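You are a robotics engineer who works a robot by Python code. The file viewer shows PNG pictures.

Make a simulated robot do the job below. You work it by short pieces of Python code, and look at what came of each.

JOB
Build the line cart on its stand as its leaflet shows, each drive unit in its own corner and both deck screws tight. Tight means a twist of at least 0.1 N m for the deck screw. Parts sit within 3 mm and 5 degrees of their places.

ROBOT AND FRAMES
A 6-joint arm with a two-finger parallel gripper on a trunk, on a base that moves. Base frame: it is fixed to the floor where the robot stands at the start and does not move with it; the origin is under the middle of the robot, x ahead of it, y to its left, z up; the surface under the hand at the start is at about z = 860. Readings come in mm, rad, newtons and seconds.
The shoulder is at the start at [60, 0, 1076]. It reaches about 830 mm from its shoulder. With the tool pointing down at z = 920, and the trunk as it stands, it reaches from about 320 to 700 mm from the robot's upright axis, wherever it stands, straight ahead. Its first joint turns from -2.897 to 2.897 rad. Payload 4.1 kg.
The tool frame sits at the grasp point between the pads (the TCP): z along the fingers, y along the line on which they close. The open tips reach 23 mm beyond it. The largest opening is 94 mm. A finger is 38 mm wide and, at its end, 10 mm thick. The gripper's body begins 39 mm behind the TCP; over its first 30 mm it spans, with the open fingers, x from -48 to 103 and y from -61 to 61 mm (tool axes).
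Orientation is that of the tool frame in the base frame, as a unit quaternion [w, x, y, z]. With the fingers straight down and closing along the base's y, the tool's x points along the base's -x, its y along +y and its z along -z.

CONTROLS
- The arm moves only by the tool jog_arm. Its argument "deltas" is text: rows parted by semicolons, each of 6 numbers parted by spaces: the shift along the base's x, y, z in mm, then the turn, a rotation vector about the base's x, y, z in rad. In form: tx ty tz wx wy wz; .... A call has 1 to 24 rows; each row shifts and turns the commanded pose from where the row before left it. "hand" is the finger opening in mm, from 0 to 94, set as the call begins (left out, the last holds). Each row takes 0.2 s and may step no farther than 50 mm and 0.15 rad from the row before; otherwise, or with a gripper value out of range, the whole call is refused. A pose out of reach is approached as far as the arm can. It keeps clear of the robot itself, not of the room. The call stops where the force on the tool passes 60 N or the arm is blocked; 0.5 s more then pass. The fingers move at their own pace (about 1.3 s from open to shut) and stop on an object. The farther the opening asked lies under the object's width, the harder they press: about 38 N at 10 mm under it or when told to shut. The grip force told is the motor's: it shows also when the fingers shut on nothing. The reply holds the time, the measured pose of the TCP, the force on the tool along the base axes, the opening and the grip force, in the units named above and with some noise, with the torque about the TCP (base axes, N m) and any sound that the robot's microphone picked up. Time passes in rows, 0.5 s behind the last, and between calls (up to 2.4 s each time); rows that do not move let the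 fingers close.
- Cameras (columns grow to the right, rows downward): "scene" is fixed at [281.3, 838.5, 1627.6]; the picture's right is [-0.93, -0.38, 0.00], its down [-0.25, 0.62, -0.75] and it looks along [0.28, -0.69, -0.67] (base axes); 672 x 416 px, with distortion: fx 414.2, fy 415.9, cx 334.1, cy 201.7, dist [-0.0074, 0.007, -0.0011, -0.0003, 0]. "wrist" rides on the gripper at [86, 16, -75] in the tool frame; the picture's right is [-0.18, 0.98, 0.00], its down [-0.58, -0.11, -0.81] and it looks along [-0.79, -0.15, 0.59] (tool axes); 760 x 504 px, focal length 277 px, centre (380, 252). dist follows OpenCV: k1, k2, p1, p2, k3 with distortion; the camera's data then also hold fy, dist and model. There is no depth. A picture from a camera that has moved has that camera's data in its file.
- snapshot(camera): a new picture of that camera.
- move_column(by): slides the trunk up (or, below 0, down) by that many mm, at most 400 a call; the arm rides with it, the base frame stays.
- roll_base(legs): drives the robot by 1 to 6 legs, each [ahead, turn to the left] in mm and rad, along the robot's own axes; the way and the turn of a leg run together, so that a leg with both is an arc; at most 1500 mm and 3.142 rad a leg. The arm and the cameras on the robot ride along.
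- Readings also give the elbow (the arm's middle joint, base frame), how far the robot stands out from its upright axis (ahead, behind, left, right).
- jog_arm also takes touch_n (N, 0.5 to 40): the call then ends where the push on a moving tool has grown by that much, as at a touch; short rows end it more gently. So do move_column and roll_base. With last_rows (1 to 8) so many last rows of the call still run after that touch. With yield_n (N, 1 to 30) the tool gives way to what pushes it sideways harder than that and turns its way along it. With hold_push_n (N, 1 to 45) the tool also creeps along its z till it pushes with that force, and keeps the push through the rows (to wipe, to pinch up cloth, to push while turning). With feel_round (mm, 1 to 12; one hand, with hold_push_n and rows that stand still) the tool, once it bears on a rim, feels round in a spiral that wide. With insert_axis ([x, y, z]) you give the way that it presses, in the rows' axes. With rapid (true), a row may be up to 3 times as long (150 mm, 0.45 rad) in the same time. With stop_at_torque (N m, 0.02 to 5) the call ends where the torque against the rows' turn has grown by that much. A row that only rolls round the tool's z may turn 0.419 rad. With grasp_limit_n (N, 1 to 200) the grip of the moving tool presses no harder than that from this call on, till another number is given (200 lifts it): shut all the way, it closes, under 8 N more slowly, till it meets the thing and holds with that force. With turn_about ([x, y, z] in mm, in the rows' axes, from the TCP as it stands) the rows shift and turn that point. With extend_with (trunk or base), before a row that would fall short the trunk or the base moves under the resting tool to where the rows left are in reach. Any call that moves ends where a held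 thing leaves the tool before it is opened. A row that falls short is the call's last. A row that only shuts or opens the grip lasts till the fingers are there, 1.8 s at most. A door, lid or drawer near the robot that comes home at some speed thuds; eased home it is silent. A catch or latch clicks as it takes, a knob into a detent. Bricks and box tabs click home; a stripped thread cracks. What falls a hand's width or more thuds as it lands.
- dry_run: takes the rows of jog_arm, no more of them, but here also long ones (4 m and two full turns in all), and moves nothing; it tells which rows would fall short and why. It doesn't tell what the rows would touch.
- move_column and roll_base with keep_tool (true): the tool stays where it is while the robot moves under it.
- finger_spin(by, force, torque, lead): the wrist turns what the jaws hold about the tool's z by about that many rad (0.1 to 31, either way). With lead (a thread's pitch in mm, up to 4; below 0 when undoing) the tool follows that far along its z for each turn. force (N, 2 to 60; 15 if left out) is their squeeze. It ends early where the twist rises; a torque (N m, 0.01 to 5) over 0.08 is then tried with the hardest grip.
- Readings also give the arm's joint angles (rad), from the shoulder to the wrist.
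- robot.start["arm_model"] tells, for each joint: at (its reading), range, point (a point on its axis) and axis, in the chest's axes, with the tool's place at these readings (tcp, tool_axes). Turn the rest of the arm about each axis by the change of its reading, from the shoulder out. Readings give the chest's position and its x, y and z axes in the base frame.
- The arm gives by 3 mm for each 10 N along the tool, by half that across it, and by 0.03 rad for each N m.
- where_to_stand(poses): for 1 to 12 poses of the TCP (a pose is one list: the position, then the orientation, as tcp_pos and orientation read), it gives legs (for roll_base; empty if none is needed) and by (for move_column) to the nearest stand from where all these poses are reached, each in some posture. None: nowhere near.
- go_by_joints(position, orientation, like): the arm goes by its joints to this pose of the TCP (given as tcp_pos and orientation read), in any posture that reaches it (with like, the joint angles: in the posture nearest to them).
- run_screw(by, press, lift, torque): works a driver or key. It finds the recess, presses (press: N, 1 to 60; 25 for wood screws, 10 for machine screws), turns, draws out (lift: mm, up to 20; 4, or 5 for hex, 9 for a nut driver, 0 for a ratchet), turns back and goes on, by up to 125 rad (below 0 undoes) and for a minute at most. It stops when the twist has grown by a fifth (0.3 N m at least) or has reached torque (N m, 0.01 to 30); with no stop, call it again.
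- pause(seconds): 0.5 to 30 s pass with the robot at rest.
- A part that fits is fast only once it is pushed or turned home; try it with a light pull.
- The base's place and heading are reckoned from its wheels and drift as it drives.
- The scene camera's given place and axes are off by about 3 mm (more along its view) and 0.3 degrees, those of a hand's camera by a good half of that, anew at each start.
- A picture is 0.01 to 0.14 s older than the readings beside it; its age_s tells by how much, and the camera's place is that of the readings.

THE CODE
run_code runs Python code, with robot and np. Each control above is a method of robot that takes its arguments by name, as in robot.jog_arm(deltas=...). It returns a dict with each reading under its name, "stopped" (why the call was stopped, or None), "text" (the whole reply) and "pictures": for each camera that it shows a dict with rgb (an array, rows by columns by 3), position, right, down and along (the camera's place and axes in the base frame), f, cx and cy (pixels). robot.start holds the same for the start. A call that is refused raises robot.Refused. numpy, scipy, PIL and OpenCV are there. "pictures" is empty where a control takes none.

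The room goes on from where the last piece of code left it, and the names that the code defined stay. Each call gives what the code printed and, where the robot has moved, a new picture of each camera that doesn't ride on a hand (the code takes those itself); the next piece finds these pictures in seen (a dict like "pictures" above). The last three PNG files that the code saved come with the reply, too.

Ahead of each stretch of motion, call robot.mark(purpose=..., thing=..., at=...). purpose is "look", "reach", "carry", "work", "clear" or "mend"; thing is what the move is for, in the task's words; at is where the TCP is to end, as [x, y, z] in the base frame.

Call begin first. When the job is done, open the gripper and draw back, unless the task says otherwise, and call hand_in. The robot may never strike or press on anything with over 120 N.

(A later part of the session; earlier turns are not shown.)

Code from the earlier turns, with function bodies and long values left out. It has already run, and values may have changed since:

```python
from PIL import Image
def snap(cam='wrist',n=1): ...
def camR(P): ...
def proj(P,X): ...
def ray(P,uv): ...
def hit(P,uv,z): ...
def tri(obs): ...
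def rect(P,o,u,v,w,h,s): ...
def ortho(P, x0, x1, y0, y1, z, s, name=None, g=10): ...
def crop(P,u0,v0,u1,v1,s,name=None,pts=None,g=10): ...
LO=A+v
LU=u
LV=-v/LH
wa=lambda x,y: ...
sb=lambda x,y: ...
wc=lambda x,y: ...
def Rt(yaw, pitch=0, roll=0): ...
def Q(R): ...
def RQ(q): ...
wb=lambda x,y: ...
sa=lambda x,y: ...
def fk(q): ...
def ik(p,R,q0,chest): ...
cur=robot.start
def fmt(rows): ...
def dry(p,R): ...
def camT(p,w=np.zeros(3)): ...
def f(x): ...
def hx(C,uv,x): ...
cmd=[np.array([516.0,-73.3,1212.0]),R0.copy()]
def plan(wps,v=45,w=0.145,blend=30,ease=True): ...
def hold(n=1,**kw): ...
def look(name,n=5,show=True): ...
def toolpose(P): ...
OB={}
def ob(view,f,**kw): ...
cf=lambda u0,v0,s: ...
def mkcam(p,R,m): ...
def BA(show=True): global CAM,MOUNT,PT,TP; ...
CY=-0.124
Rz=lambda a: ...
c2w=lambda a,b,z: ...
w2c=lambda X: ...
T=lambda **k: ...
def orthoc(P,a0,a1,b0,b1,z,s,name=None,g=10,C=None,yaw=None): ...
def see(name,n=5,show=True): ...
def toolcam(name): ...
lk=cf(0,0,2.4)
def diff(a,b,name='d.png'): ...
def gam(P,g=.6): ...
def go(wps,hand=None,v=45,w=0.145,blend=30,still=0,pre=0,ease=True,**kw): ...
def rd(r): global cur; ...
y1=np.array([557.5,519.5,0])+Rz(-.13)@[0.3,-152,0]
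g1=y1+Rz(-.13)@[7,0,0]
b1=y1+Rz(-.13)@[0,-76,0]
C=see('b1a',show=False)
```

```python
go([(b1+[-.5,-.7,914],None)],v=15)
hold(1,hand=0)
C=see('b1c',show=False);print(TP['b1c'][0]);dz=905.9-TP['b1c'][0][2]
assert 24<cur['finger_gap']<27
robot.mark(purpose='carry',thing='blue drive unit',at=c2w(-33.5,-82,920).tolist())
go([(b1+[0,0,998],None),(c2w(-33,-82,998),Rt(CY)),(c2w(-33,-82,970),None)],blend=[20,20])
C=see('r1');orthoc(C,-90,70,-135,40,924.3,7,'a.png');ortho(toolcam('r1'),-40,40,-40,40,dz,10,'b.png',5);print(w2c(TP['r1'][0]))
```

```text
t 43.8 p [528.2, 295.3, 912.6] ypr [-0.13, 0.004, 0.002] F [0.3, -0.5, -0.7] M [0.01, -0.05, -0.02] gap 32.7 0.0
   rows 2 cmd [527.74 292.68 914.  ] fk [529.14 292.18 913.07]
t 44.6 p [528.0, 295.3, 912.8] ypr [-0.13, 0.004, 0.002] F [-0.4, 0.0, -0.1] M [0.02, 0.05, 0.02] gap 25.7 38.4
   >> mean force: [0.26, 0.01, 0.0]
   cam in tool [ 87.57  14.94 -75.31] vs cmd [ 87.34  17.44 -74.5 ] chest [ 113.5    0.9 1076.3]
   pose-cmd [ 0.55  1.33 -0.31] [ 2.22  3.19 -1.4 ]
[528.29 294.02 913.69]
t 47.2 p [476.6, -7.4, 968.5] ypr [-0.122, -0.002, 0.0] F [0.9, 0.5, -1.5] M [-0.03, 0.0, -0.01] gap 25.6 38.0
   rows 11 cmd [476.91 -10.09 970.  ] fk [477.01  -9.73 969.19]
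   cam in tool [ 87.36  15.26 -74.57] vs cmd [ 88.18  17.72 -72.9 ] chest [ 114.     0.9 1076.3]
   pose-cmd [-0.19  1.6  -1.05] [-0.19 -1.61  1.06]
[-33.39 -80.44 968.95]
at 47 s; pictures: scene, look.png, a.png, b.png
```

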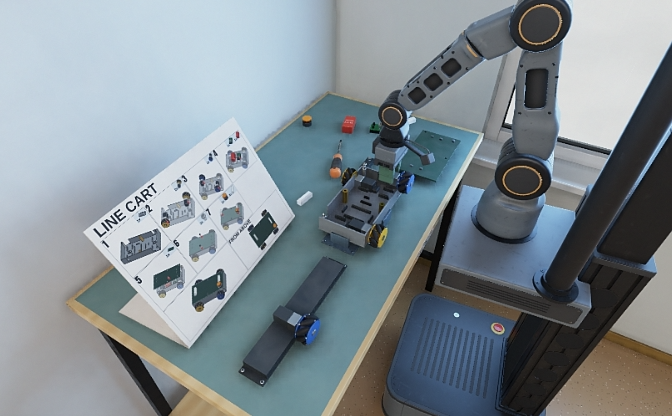

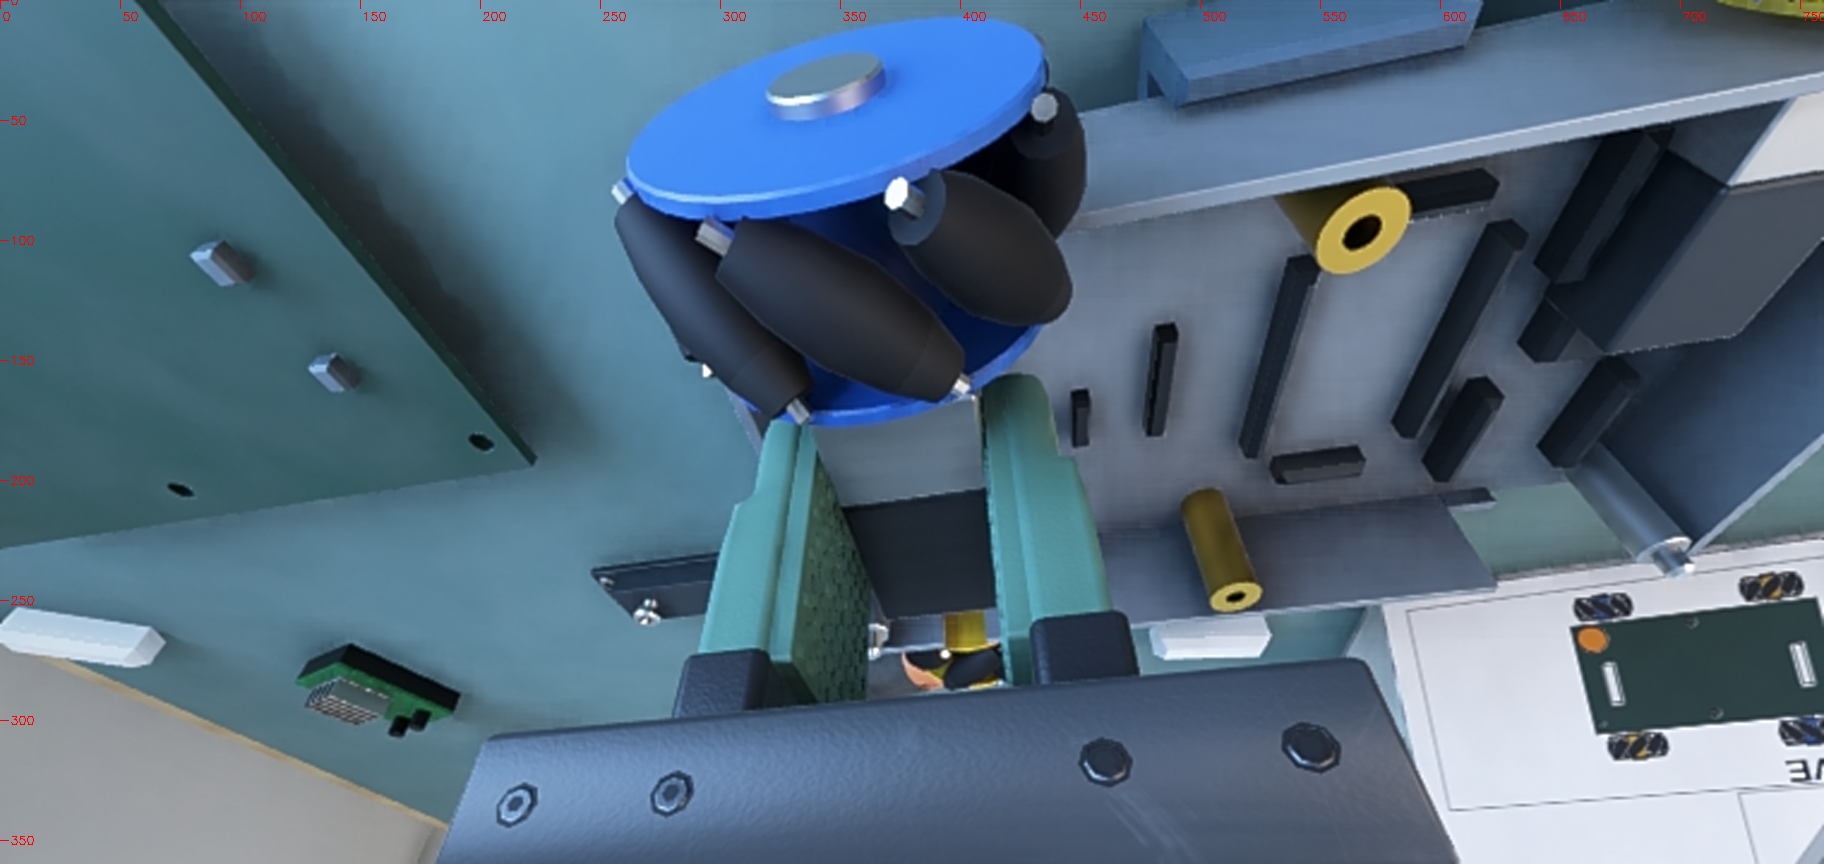

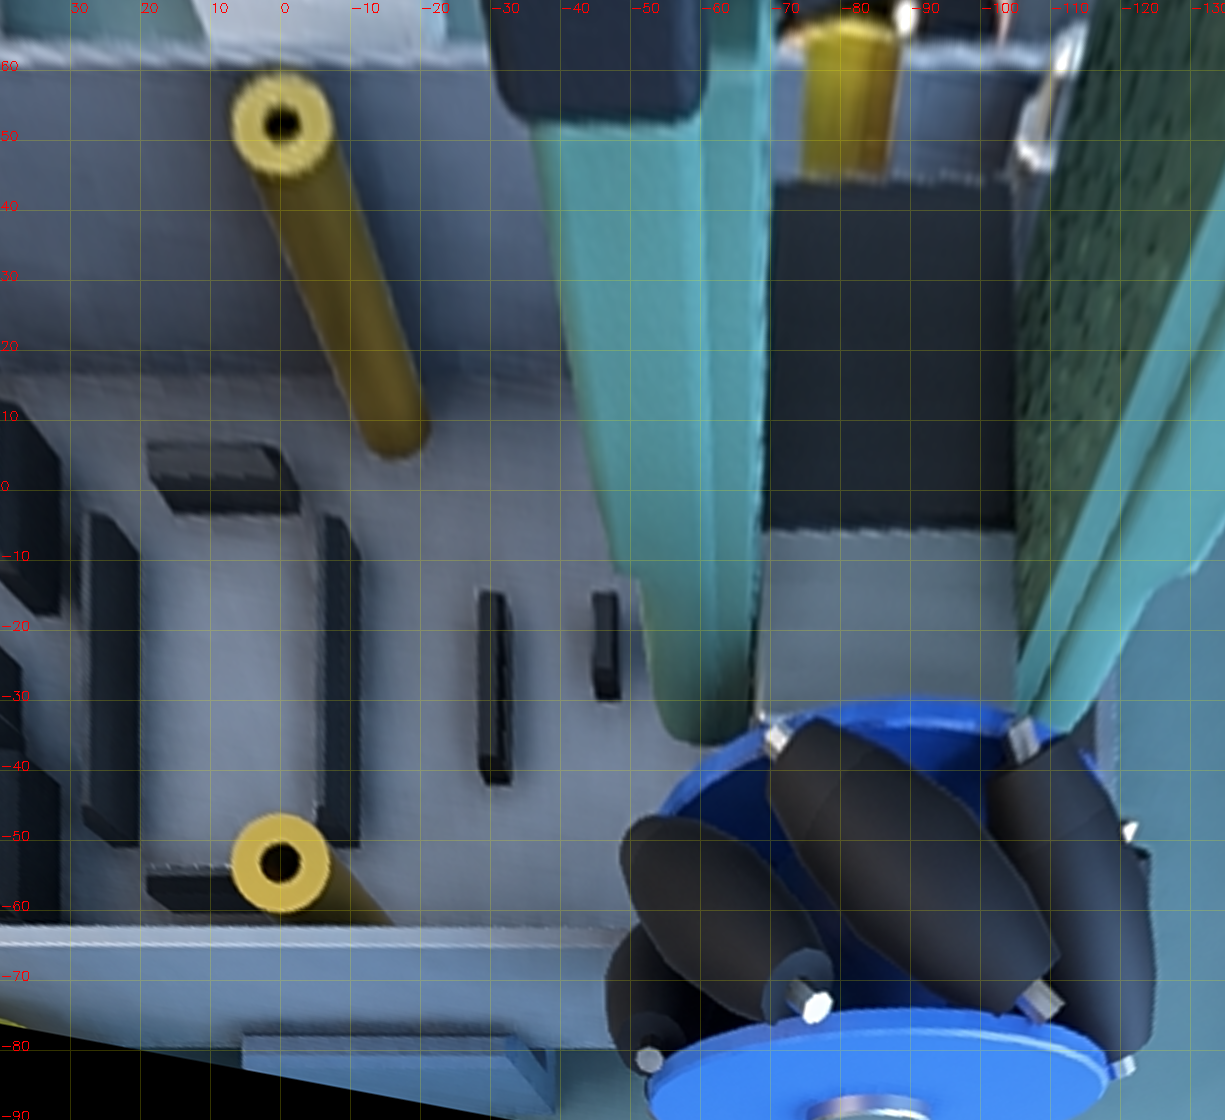

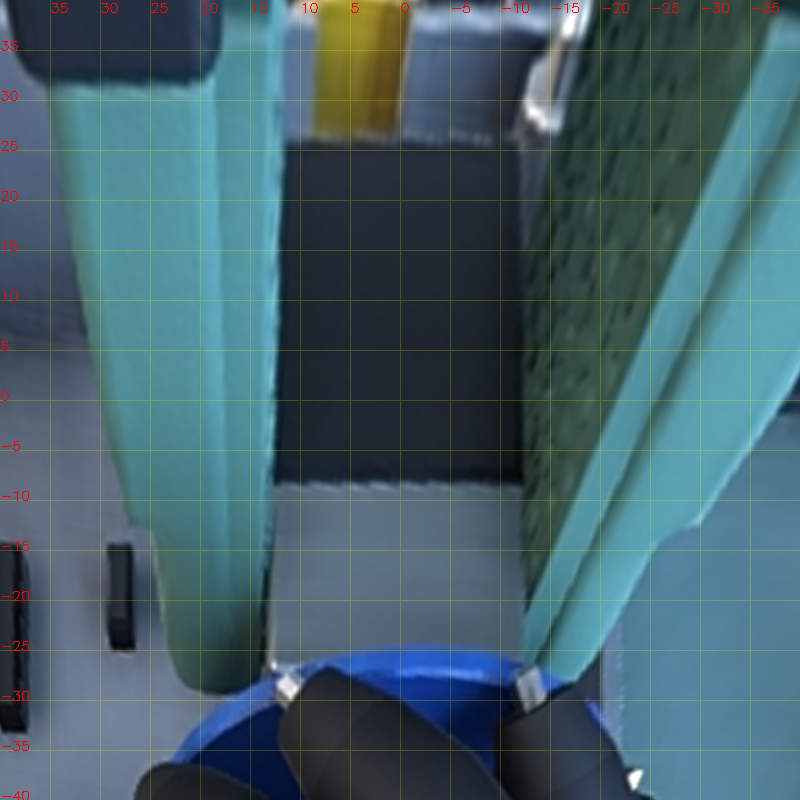

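```python
go([(c2w(-32.6,-83.2,962),None),(c2w(-32.6,-83.2,948),None),(c2w(-33.5,-83.2,936),None),(c2w(-33.5,-83.2,916),None)],v=5,blend=3,touch_n=14,ease=False)
C=see('r2');print(w2c(TP['r2'][0]));orthoc(C,-70,70,-130,110,911.3,6,'a.png');
```

```text
t 49.7 p [476.1, -8.9, 920.1] ypr [-0.122, 0.0, 0.0] F [-2.7, -1.3, 9.4] M [0.02, 0.02, 0.01] gap 25.6 37.8
   rows 11 cmd [476.27 -11.22 916.  ] fk [477.83 -11.27 919.34]
   cam in tool [ 87.54  14.65 -74.5 ] vs cmd [ 88.02  16.76 -78.6 ] chest [ 111.6    1.5 1077.4]
   pose-cmd [0.33 1.01 4.06] [-0.29 -0.29  1.13]
[-33.3  -82.15 920.06]
at 50 s; pictures: scene, look.png, a.png
```

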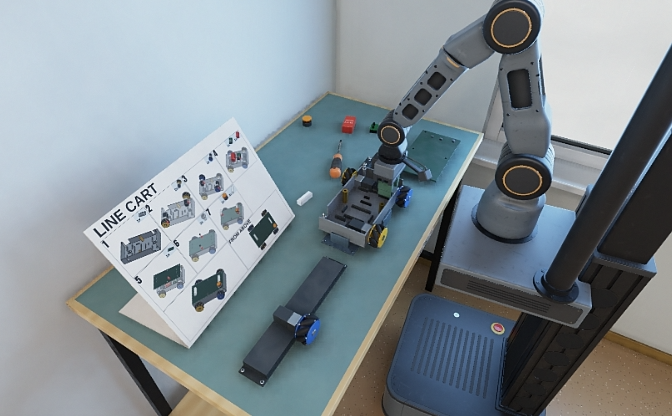

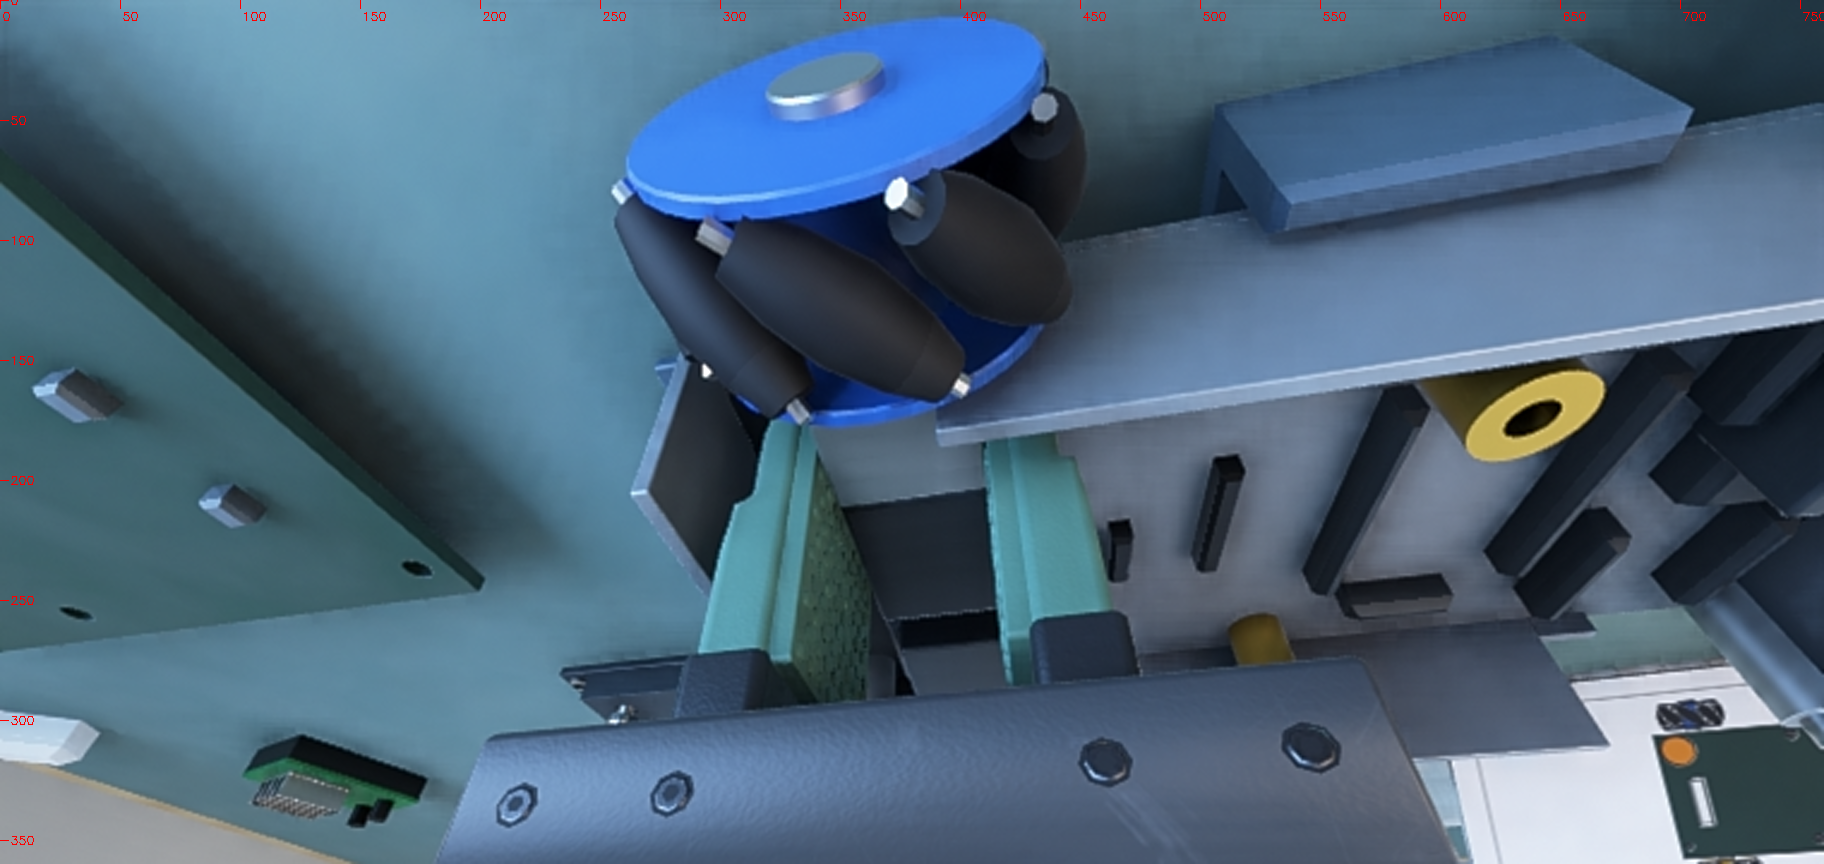

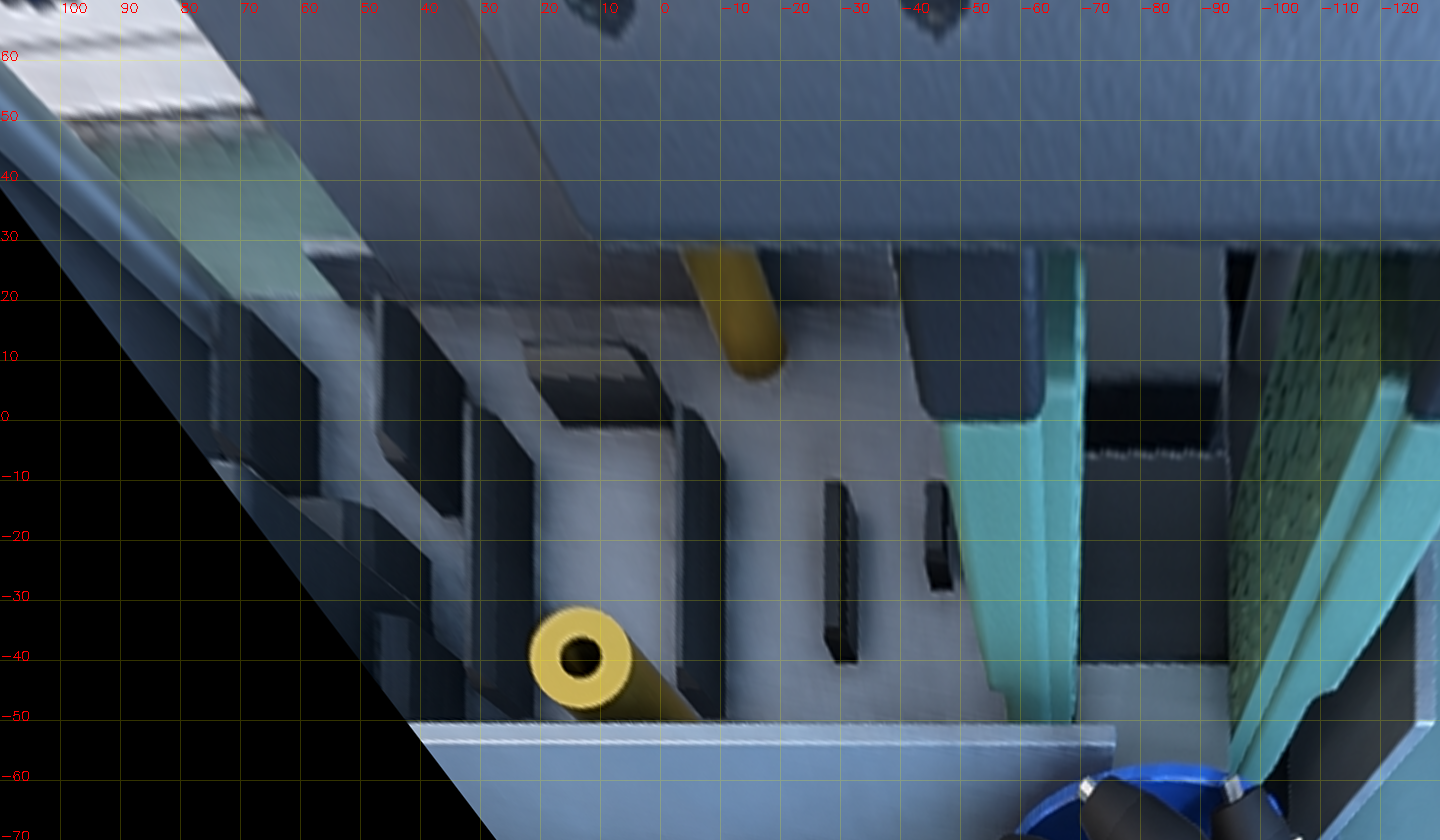

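```python
ob('r2',lk,postN=(1533,419),wallF_L=(1609,745),wallN_R=(937,437),cornerNR=(631,492),deckholeL=(416,569),deckholeM=(75,613),hL0=(1241,454),hS0=(1130,518),hS0r=(1109,521),hL0r=(1213,458))
ob('r1',lk,postN=(1362,231),postF=(1236,597),wallF_L=(1497,586),deckholeL=(481,442),deckholeM=(181,490),hL0=(1175,322),hS0=(1088,389),hS0r=(1071,391),hL0r=(1154,325),screwR=(647,615))
ob('f1',lk,postF=(1259,388),wallF_L=(1573,375),deckholeL=(365,212),deckholeM=(24,289),hS0=(1082,117),hS0r=(1060,121),hL0=(1189,4),screwR=(588,482),screwL=(673,467),hs1=(722,419),hs2=(736,445),blkR1=(938,115))
ob('f2',lk,postF=(1386,623),deckholeL=(174,374),hS0=(1155,269),hS0r=(1123,274),hL0=(1323,128),hL0r=(1284,137),screwR=(519,637),screwL=(619,626),blkR1=(951,267))
ob('y1a',lk,b1g1=(1340,379),b1g2=(1212,398),b1g3=(1198,462),b1g4=(1318,447),b1m1=(1400,207),b1m2=(1249,238),y1g1=(987,432),y1g2=(876,449),y1g3=(890,505),y1g4=(993,490),b2g1=(684,479),b2g2=(587,493),b2g3=(623,542),rk1=(1478,113))
BA(False)
print(w2c(TP['r2'][0]),w2c(TP['f2'][0]),w2c(TP['n2'][0]))
for k in 'postN postF wallN_L wallN_R wallF_L wallF_R blkR1 hL0 hL0r hS0 hS0r hL1 hS1'.split(): print(k,w2c(PT[k]),'%.1f'%max(np.abs(proj(CAM[v],PT[k][None])[0]-uv).max() for v,uv in OB[k].items()))
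for k in 'screwL screwR deckholeL deckholeM b1g1 b2g1 b2g2'.split(): print(k,PT[k])
print(w2c(hit(CAM['r2'],lk(940,614),911.3)),w2c(hit(CAM['n2'],lk(940,606),911.3)))
```

```text
mount [ 87.15  14.85 -73.3 ] [ 0.95  0.82 -2.79] [ 18.56  22.89 -28.86   0.87] S [ 0.3   2.3  -1.13] [ 1.07  1.21 -3.55] cost 69.98037994049781 315
  W0 [ 0.98 -0.06 -0.08] [ 0.02 -0.08  0.4 ]
  W1 [ 0.07 -0.25 -0.13] [-0.58 -0.15 -0.12]
  c1 [-0.07  0.04 -0.07] [-0.77  0.02 -0.27]
  f1 [-0.55  0.46 -0.44] [-0.4   0.49  0.29]
  f2 [-0.01  0.09  0.61] [-0.2  -0.21 -0.53]
  n1 [ 0.21 -0.07  0.33] [1.09 0.47 0.63]
  n2 [0.15 0.08 0.04] [ 0.7   0.34 -0.57]
  r1 [ 0.27 -0.26  0.47] [ 0.25 -0.41  0.  ]
  r2 [-0.23 -0.4  -0.21] [ 0.34 -0.45  0.23]
  y1a [ 0.11  0.62 -0.45] [ 0.45 -0.13 -0.18]
  y2a [-0.11 -0.24  0.02] [-0.36  0.03  0.17]
[-33.48 -82.58 919.85] [ 25.82 -82.07 920.25] [-32.14  82.05 920.1 ]
postN [-52.82  -0.11 924.1 ] 0.5
postF [ 53.02  -0.44 924.37] 0.3
wallN_L [-63.22  74.71 924.26] 0.4
wallN_R [-63.5  -75.14 923.73] 0.3
wallF_L [ 63.84  74.84 923.6 ] 0.8
wallF_R [ 63.33 -75.41 924.15] 0.4
blkR1 [ -6.48 -71.08 885.63] 0.3
hL0 [-16.   -17.55 885.67] 0.4
hL0r [-15.65 -22.51 885.11] 0.7
hS0 [ -0.08 -38.66 885.77] 0.6
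hS0r [  0.02 -43.47 885.46] 0.4
hL1 [ 15.13 -17.07 886.5 ] 0.0
hS1 [ 15.99 -38.9  885.71] 0.0
screwL [ 580.66 -125.31  880.93]
screwR [ 576.8  -159.22  880.82]
deckholeL [ 480.31 -148.72  883.13]
deckholeM [ 466.03 -258.52  882.94]
b1g1 [518.96 282.05 906.01]
b2g1 [537.77 431.83 905.82]
b2g2 [540.97 457.72 905.79]
[ -6.42 -83.09 911.3 ] [ -7.54  81.92 911.3 ]
at 50 s; pictures: none, as the robot has not moved
```

```python
robot.mark(purpose='clear',thing='blue drive unit',at=c2w(-33.5,-82,975).tolist())
go([(np.r_[cmd[0][:2],919.3],None)],hand=33,still=1)
b2=y1+Rz(-.13)@[-.3,76,0];g2=b2+Rz(-.13)@[6.5,0,0]+[0,-.7,0];print(b2)
robot.mark(purpose='reach',thing='second blue drive unit',at=[g2[0],g2[1],914.5])
go([(np.r_[cmd[0][:2],980],None),([520,215,1000],Rt(1.45)),(g2+[0,0,975],Rt(np.pi-.131)),(g2+[0,0,945],None)],blend=[15,60,12],w=.22,v=35,rapid=True)
C=see('b2a',show=False);orthoc(C,-70,40,-50,50,905.8,7,'a.png',C=b2,yaw=-.13);
```

```text
t 50.6 p [476.1, -8.8, 920.1] ypr [-0.122, 0.0, 0.0] F [0.0, 0.1, -0.3] M [-0.01, 0.0, 0.01] gap 32.4 0.1
   rows 2 cmd [476.27 -11.22 919.3 ] fk [476.14 -11.21 919.46]
[547.65 444.14   0.  ]
t 54.8 p [553.7, 444.4, 945.1] ypr [3.014, -0.002, 0.004] F [-0.5, -0.8, 0.8] M [-0.01, -0.01, -0.01] gap 32.4 0.0
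   rows 18 cmd [554.09 442.6  945.  ] fk [556.19 442.76 945.41]
   cam in tool [ 85.14  16.55 -75.48] vs cmd [ 84.7   14.26 -75.5 ] chest [ 113.6    0.3 1076. ]
   pose-cmd [-0.29  1.29  0.7 ] [-3.16  0.71  0.94]
at 55 s; pictures: scene, a.png
```

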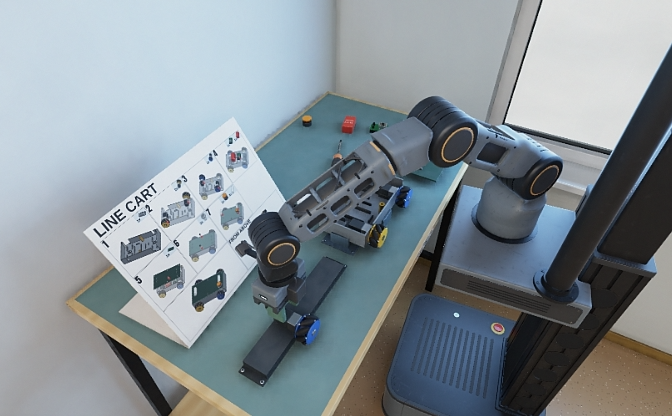

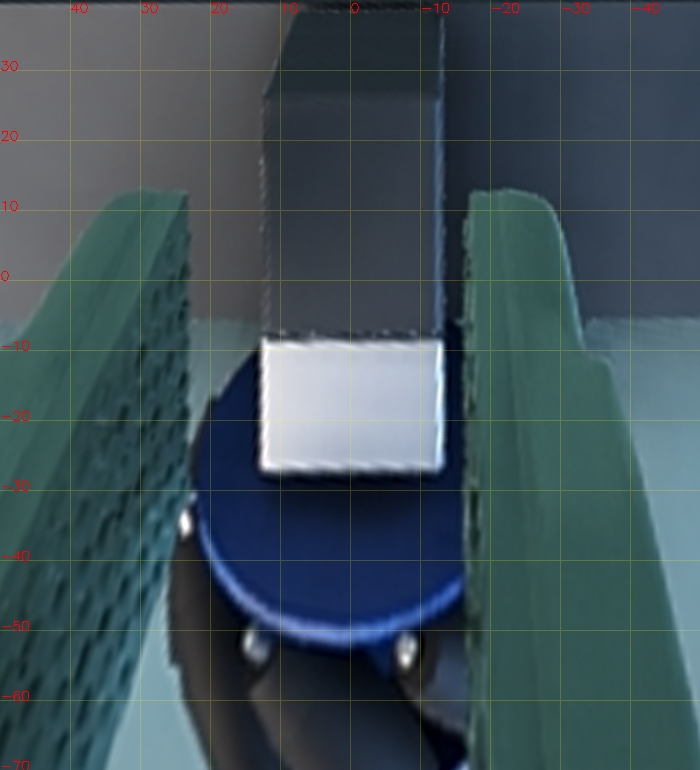

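```python
go([(g2+[0,-.6,914.3],None)],v=16)
hold(1,hand=0)
C=see('b2c',show=False);print(TP['b2c'][0]);dz=905.9-TP['b2c'][0][2]
assert 24<cur['finger_gap']<27
robot.mark(purpose='carry',thing='second blue drive unit',at=c2w(26.5,82,920).tolist())
go([(g2+[0,0,985],None),([550,290,1003],Rt(1.45)),(c2w(25.5,82,992),Rt(CY))],blend=[20,60],w=.2,v=35,rapid=True)
C=see('l1');print(w2c(TP['l1'][0]));orthoc(C,-30,70,-130,130,924.2,6,'a.png');ortho(toolcam('l1'),-40,45,-40,40,dz,10,'b.png',5);
```

```text
t 55.6 p [554.2, 444.6, 915.7] ypr [3.014, -0.002, 0.004] F [-0.5, 0.5, 0.4] M [0.03, 0.01, 0.0] gap 32.4 0.0
   rows 2 cmd [554.09 442.   914.3 ] fk [555.65 442.15 914.9 ]
t 56.4 p [554.2, 444.6, 915.9] ypr [3.014, 0.0, 0.004] F [0.6, 0.2, -0.1] M [0.0, -0.04, -0.03] gap 25.7 37.8
   >> mean force: [0.3, 0.14, 0.09]
   cam in tool [ 84.8   17.4  -73.01] vs cmd [ 84.6   14.27 -74.7 ] chest [ 113.6    0.3 1076. ]
   pose-cmd [-0.27  1.57  1.14] [-3.57 -0.76  1.42]
[553.82 443.57 915.44]
t 60.7 p [555.5, 146.8, 993.7] ypr [-0.122, 0.002, -0.0] F [0.1, -0.2, -1.5] M [0.0, 0.05, -0.01] gap 25.6 37.9
   rows 19 cmd [555.25 145.42 992.  ] fk [556.19 144.88 992.65]
   cam in tool [ 88.04  15.91 -73.03] vs cmd [ 87.84  17.15 -74.9 ] chest [ 113.7    0.3 1076. ]
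   pose-cmd [0.27 0.67 1.05] [0.58 2.34 0.6 ]
[ 25.68  82.69 993.05]
at 61 s; pictures: scene, look.png, a.png, b.png
```

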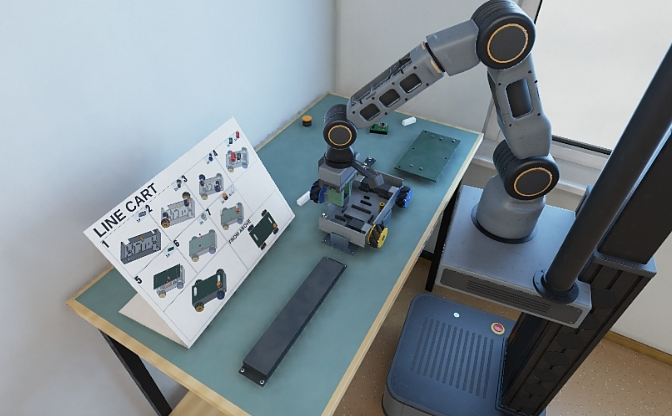

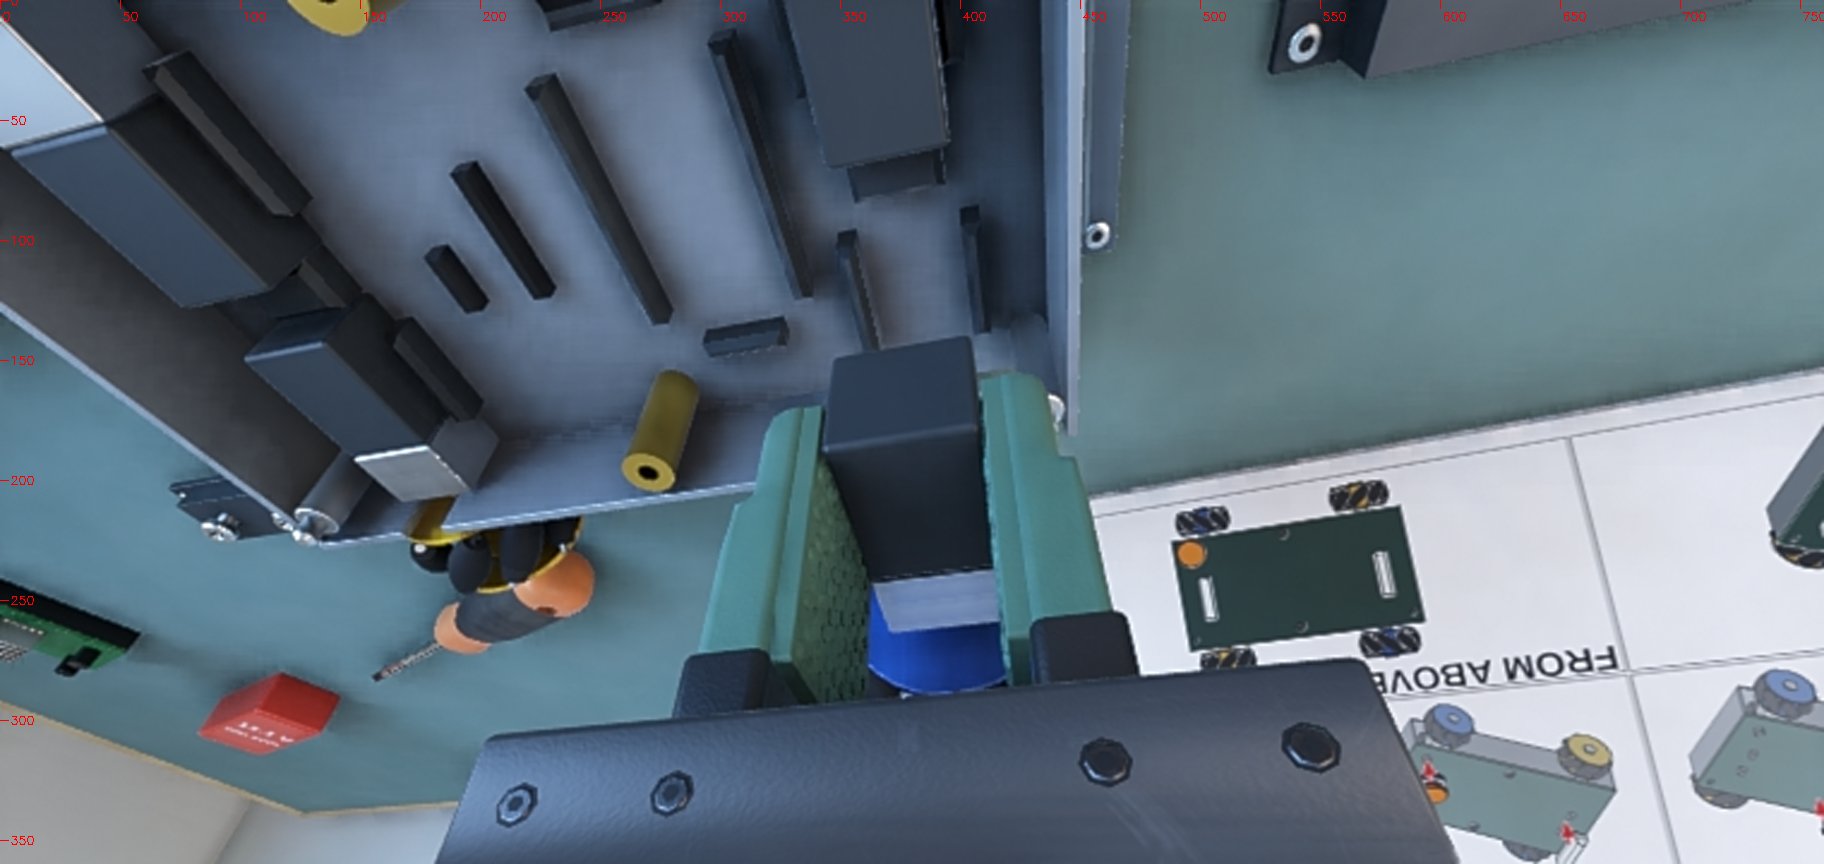

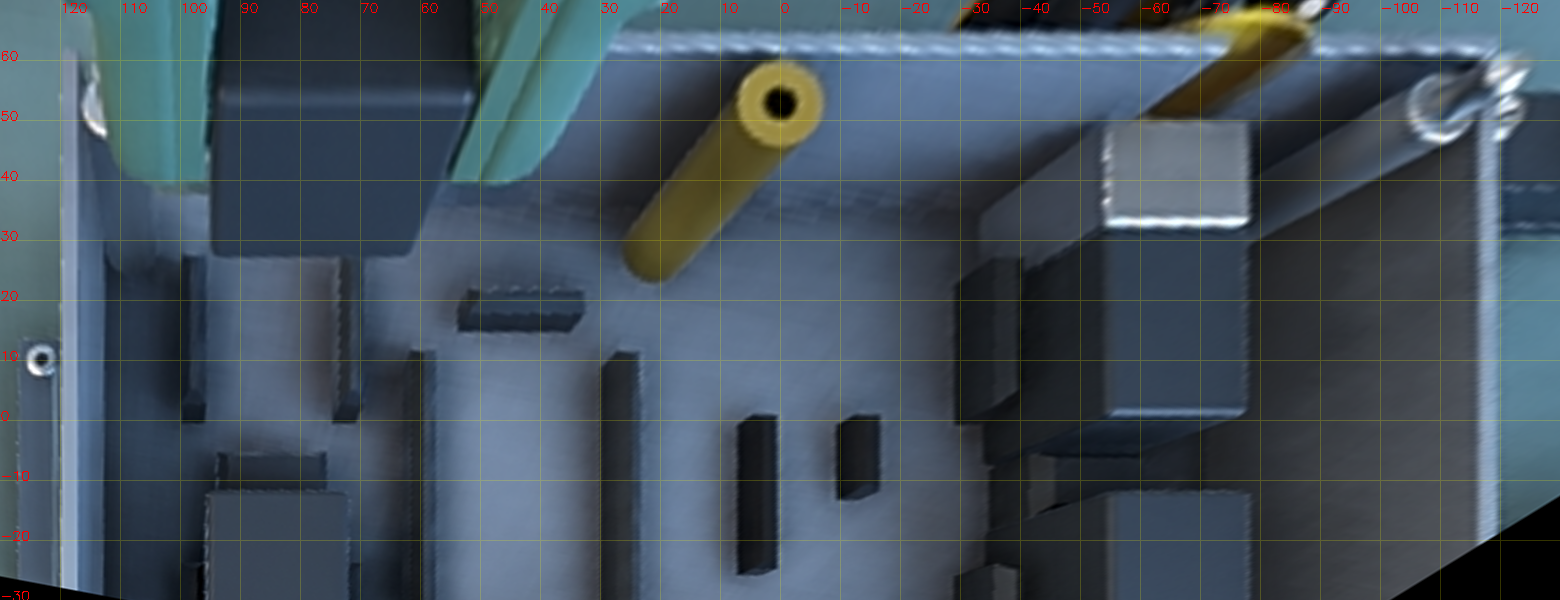

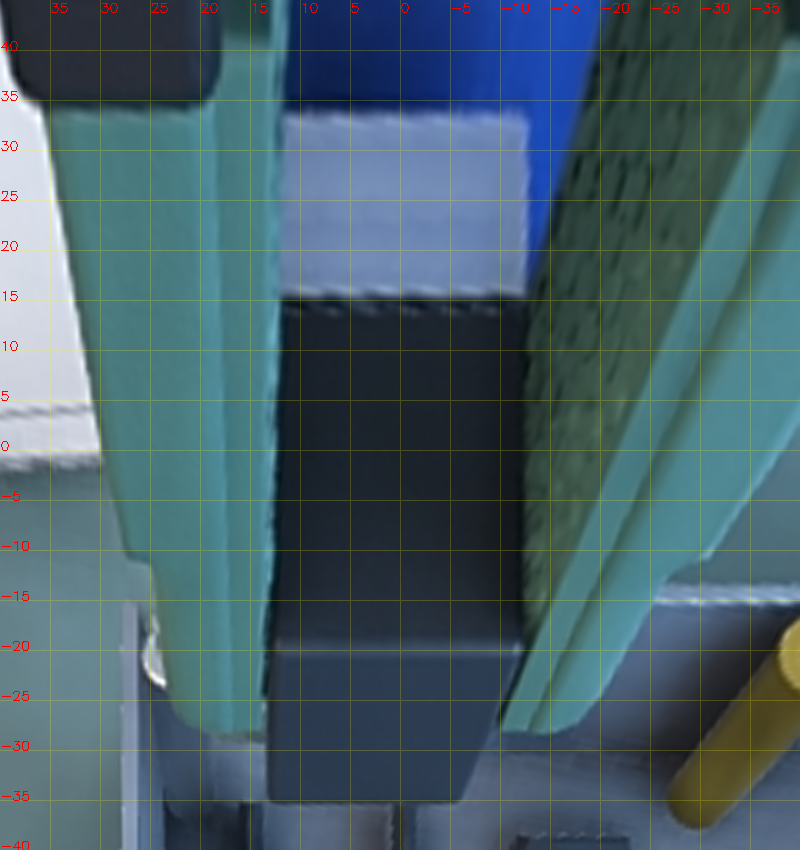

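```python
go([(c2w(25.8,81.5,968),None)],v=13)
go([(c2w(25.8,81.5,951),None),(c2w(26.9,81.5,937),None),(c2w(26.9,81.5,917),None)],v=5,blend=3,touch_n=14,ease=False)
C=see('l2');print(w2c(TP['l2'][0]));orthoc(C,-50,70,-130,130,911.4,6,'a.png')
ims=[ortho(CAM[v],560,770,-410,-270,z,4,None,10) for v,z in (('W1',871),('S',871),('f1',871))];Image.fromarray(np.hstack(ims)).save('b.png')
```

```text
t 61.5 p [556.4, 147.6, 969.7] ypr [-0.122, 0.002, -0.0] F [-0.2, 0.4, -1.9] M [-0.01, 0.06, -0.01] gap 25.6 38.2
   rows 2 cmd [555.48 144.88 968.  ] fk [557.22 145.25 968.88]
t 64.1 p [557.3, 145.5, 921.3] ypr [-0.122, 0.0, 0.002] F [-0.2, -0.3, 6.1] M [0.08, 0.06, 0.03] gap 25.6 38.3
   rows 11 cmd [556.57 144.75 917.  ] fk [558.27 144.41 920.28]
   cam in tool [ 88.31  16.92 -73.26] vs cmd [ 87.7   17.44 -77.6 ] chest [ 113.2    0.1 1076.2]
   pose-cmd [0.81 0.67 3.76] [ 1.91 -0.64  1.29]
[ 27.62  82.26 920.76]
at 64 s; pictures: scene, look.png, a.png, b.png
```

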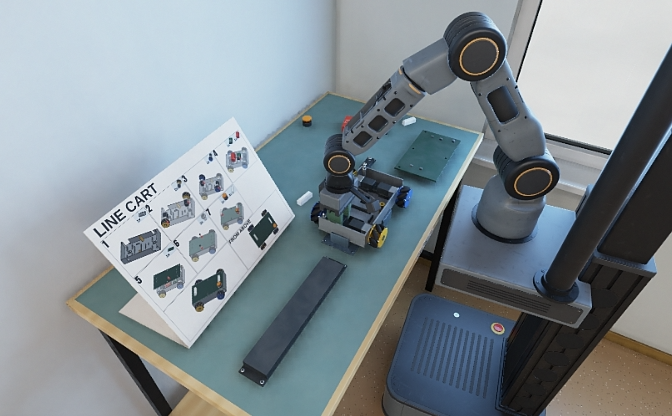

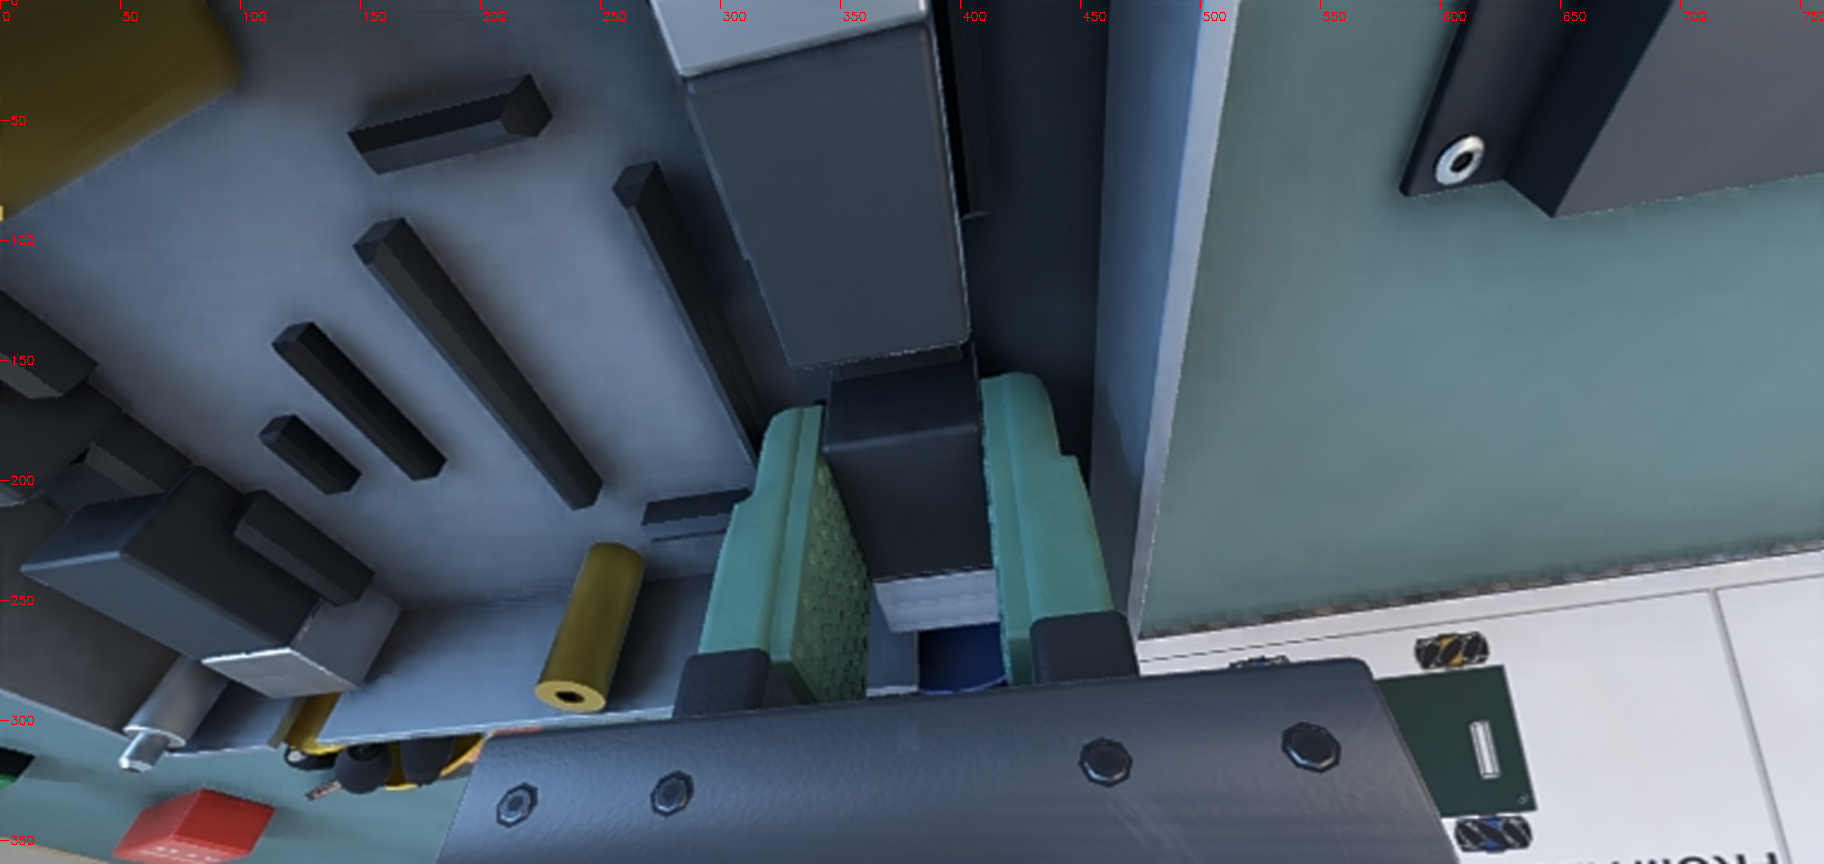

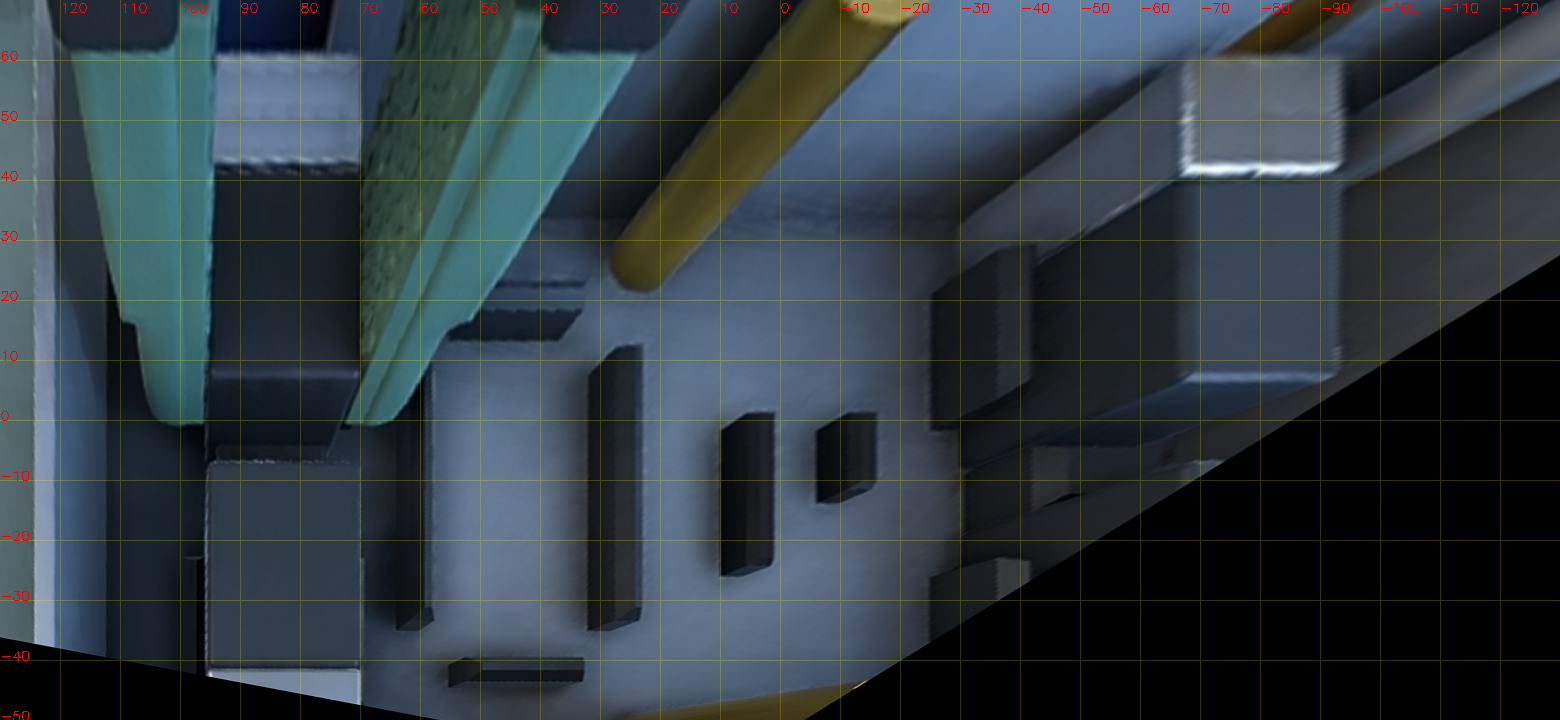

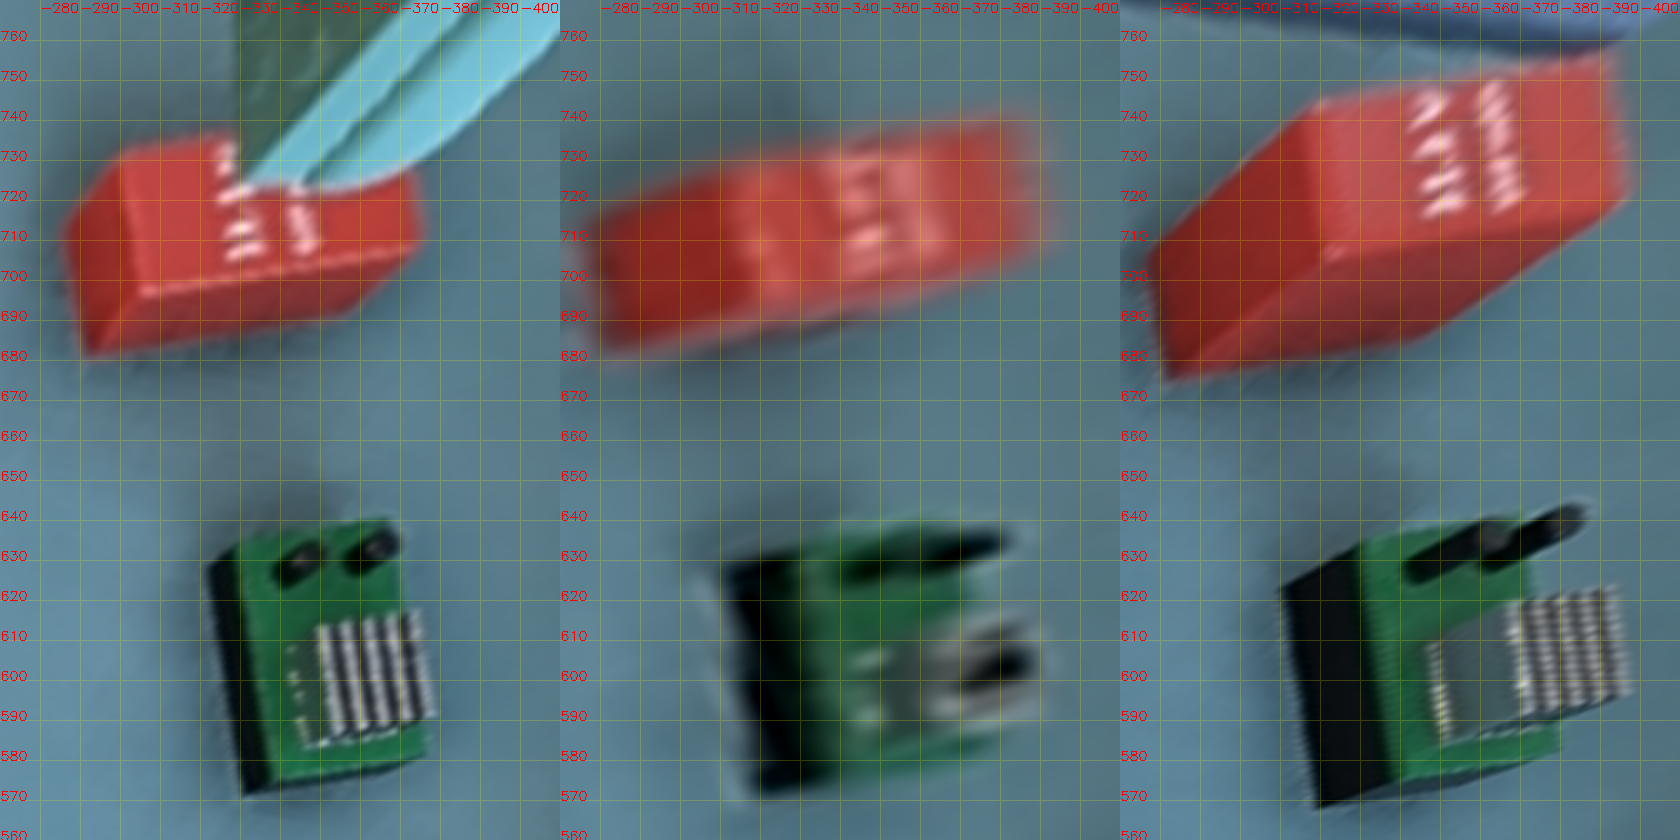

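```python
robot.mark(purpose='clear',thing='second blue drive unit',at=c2w(26.9,82,970).tolist())
go([(np.r_[cmd[0][:2],920],None)],hand=33,still=1)
go([(np.r_[cmd[0][:2],968],None)],v=25)
see('l3',show=False)
bd=np.array([608,-352,0.])
robot.mark(purpose='reach',thing='circuit board',at=[608,-352,885])
go([([558,80,990],Rt(-.09)),(bd+[-8,10,985],Rt(.16)),(bd+[-3,0,940],None)],hand=58,blend=[40,35])
C=see('bd1');orthoc(C,-45,45,-45,45,871.5,10,'a.png',C=bd,yaw=.16,g=5);orthoc(CAM['l3'],-50,70,-130,130,911.4,6,'b.png');
```

```text
t 65.1 p [556.4, 146.7, 921.6] ypr [-0.122, 0.0, 0.002] F [-0.1, -0.4, -0.5] M [0.01, 0.03, 0.0] gap 32.7 0.2
   rows 2 cmd [556.57 144.75 920.  ] fk [557.83 144.69 921.28]
t 66.0 p [556.2, 146.9, 969.7] ypr [-0.122, 0.0, 0.002] F [-0.4, 0.3, 0.5] M [0.0, 0.03, -0.02] gap 32.7 0.0
   rows 2 cmd [556.57 144.75 968.  ] fk [557.27 144.53 969.17]
   cam in tool [ 88.09  14.33 -74.16] vs cmd [ 88.75  16.1  -75.9 ] chest [ 113.6    0.3 1075.9]
   pose-cmd [-0.28  0.79  1.63] [ 2.1  -0.79  1.58]
t 69.0 p [606.1, -350.4, 943.1] ypr [0.158, 0.0, -0.002] F [0.7, 0.3, -1.1] M [0.0, -0.03, -0.01] gap 57.6 0.1
   rows 13 cmd [ 605. -352.  940.] fk [ 605.92 -353.26  941.51]
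   cam in tool [ 88.47  14.77 -72.22] vs cmd [ 87.09  16.48 -75.3 ] chest [ 113.5    0.1 1076. ]
   pose-cmd [0.78 0.14 2.01] [-1.84 -0.17 -2.19]
at 69 s; pictures: scene, look.png, a.png, b.png
```

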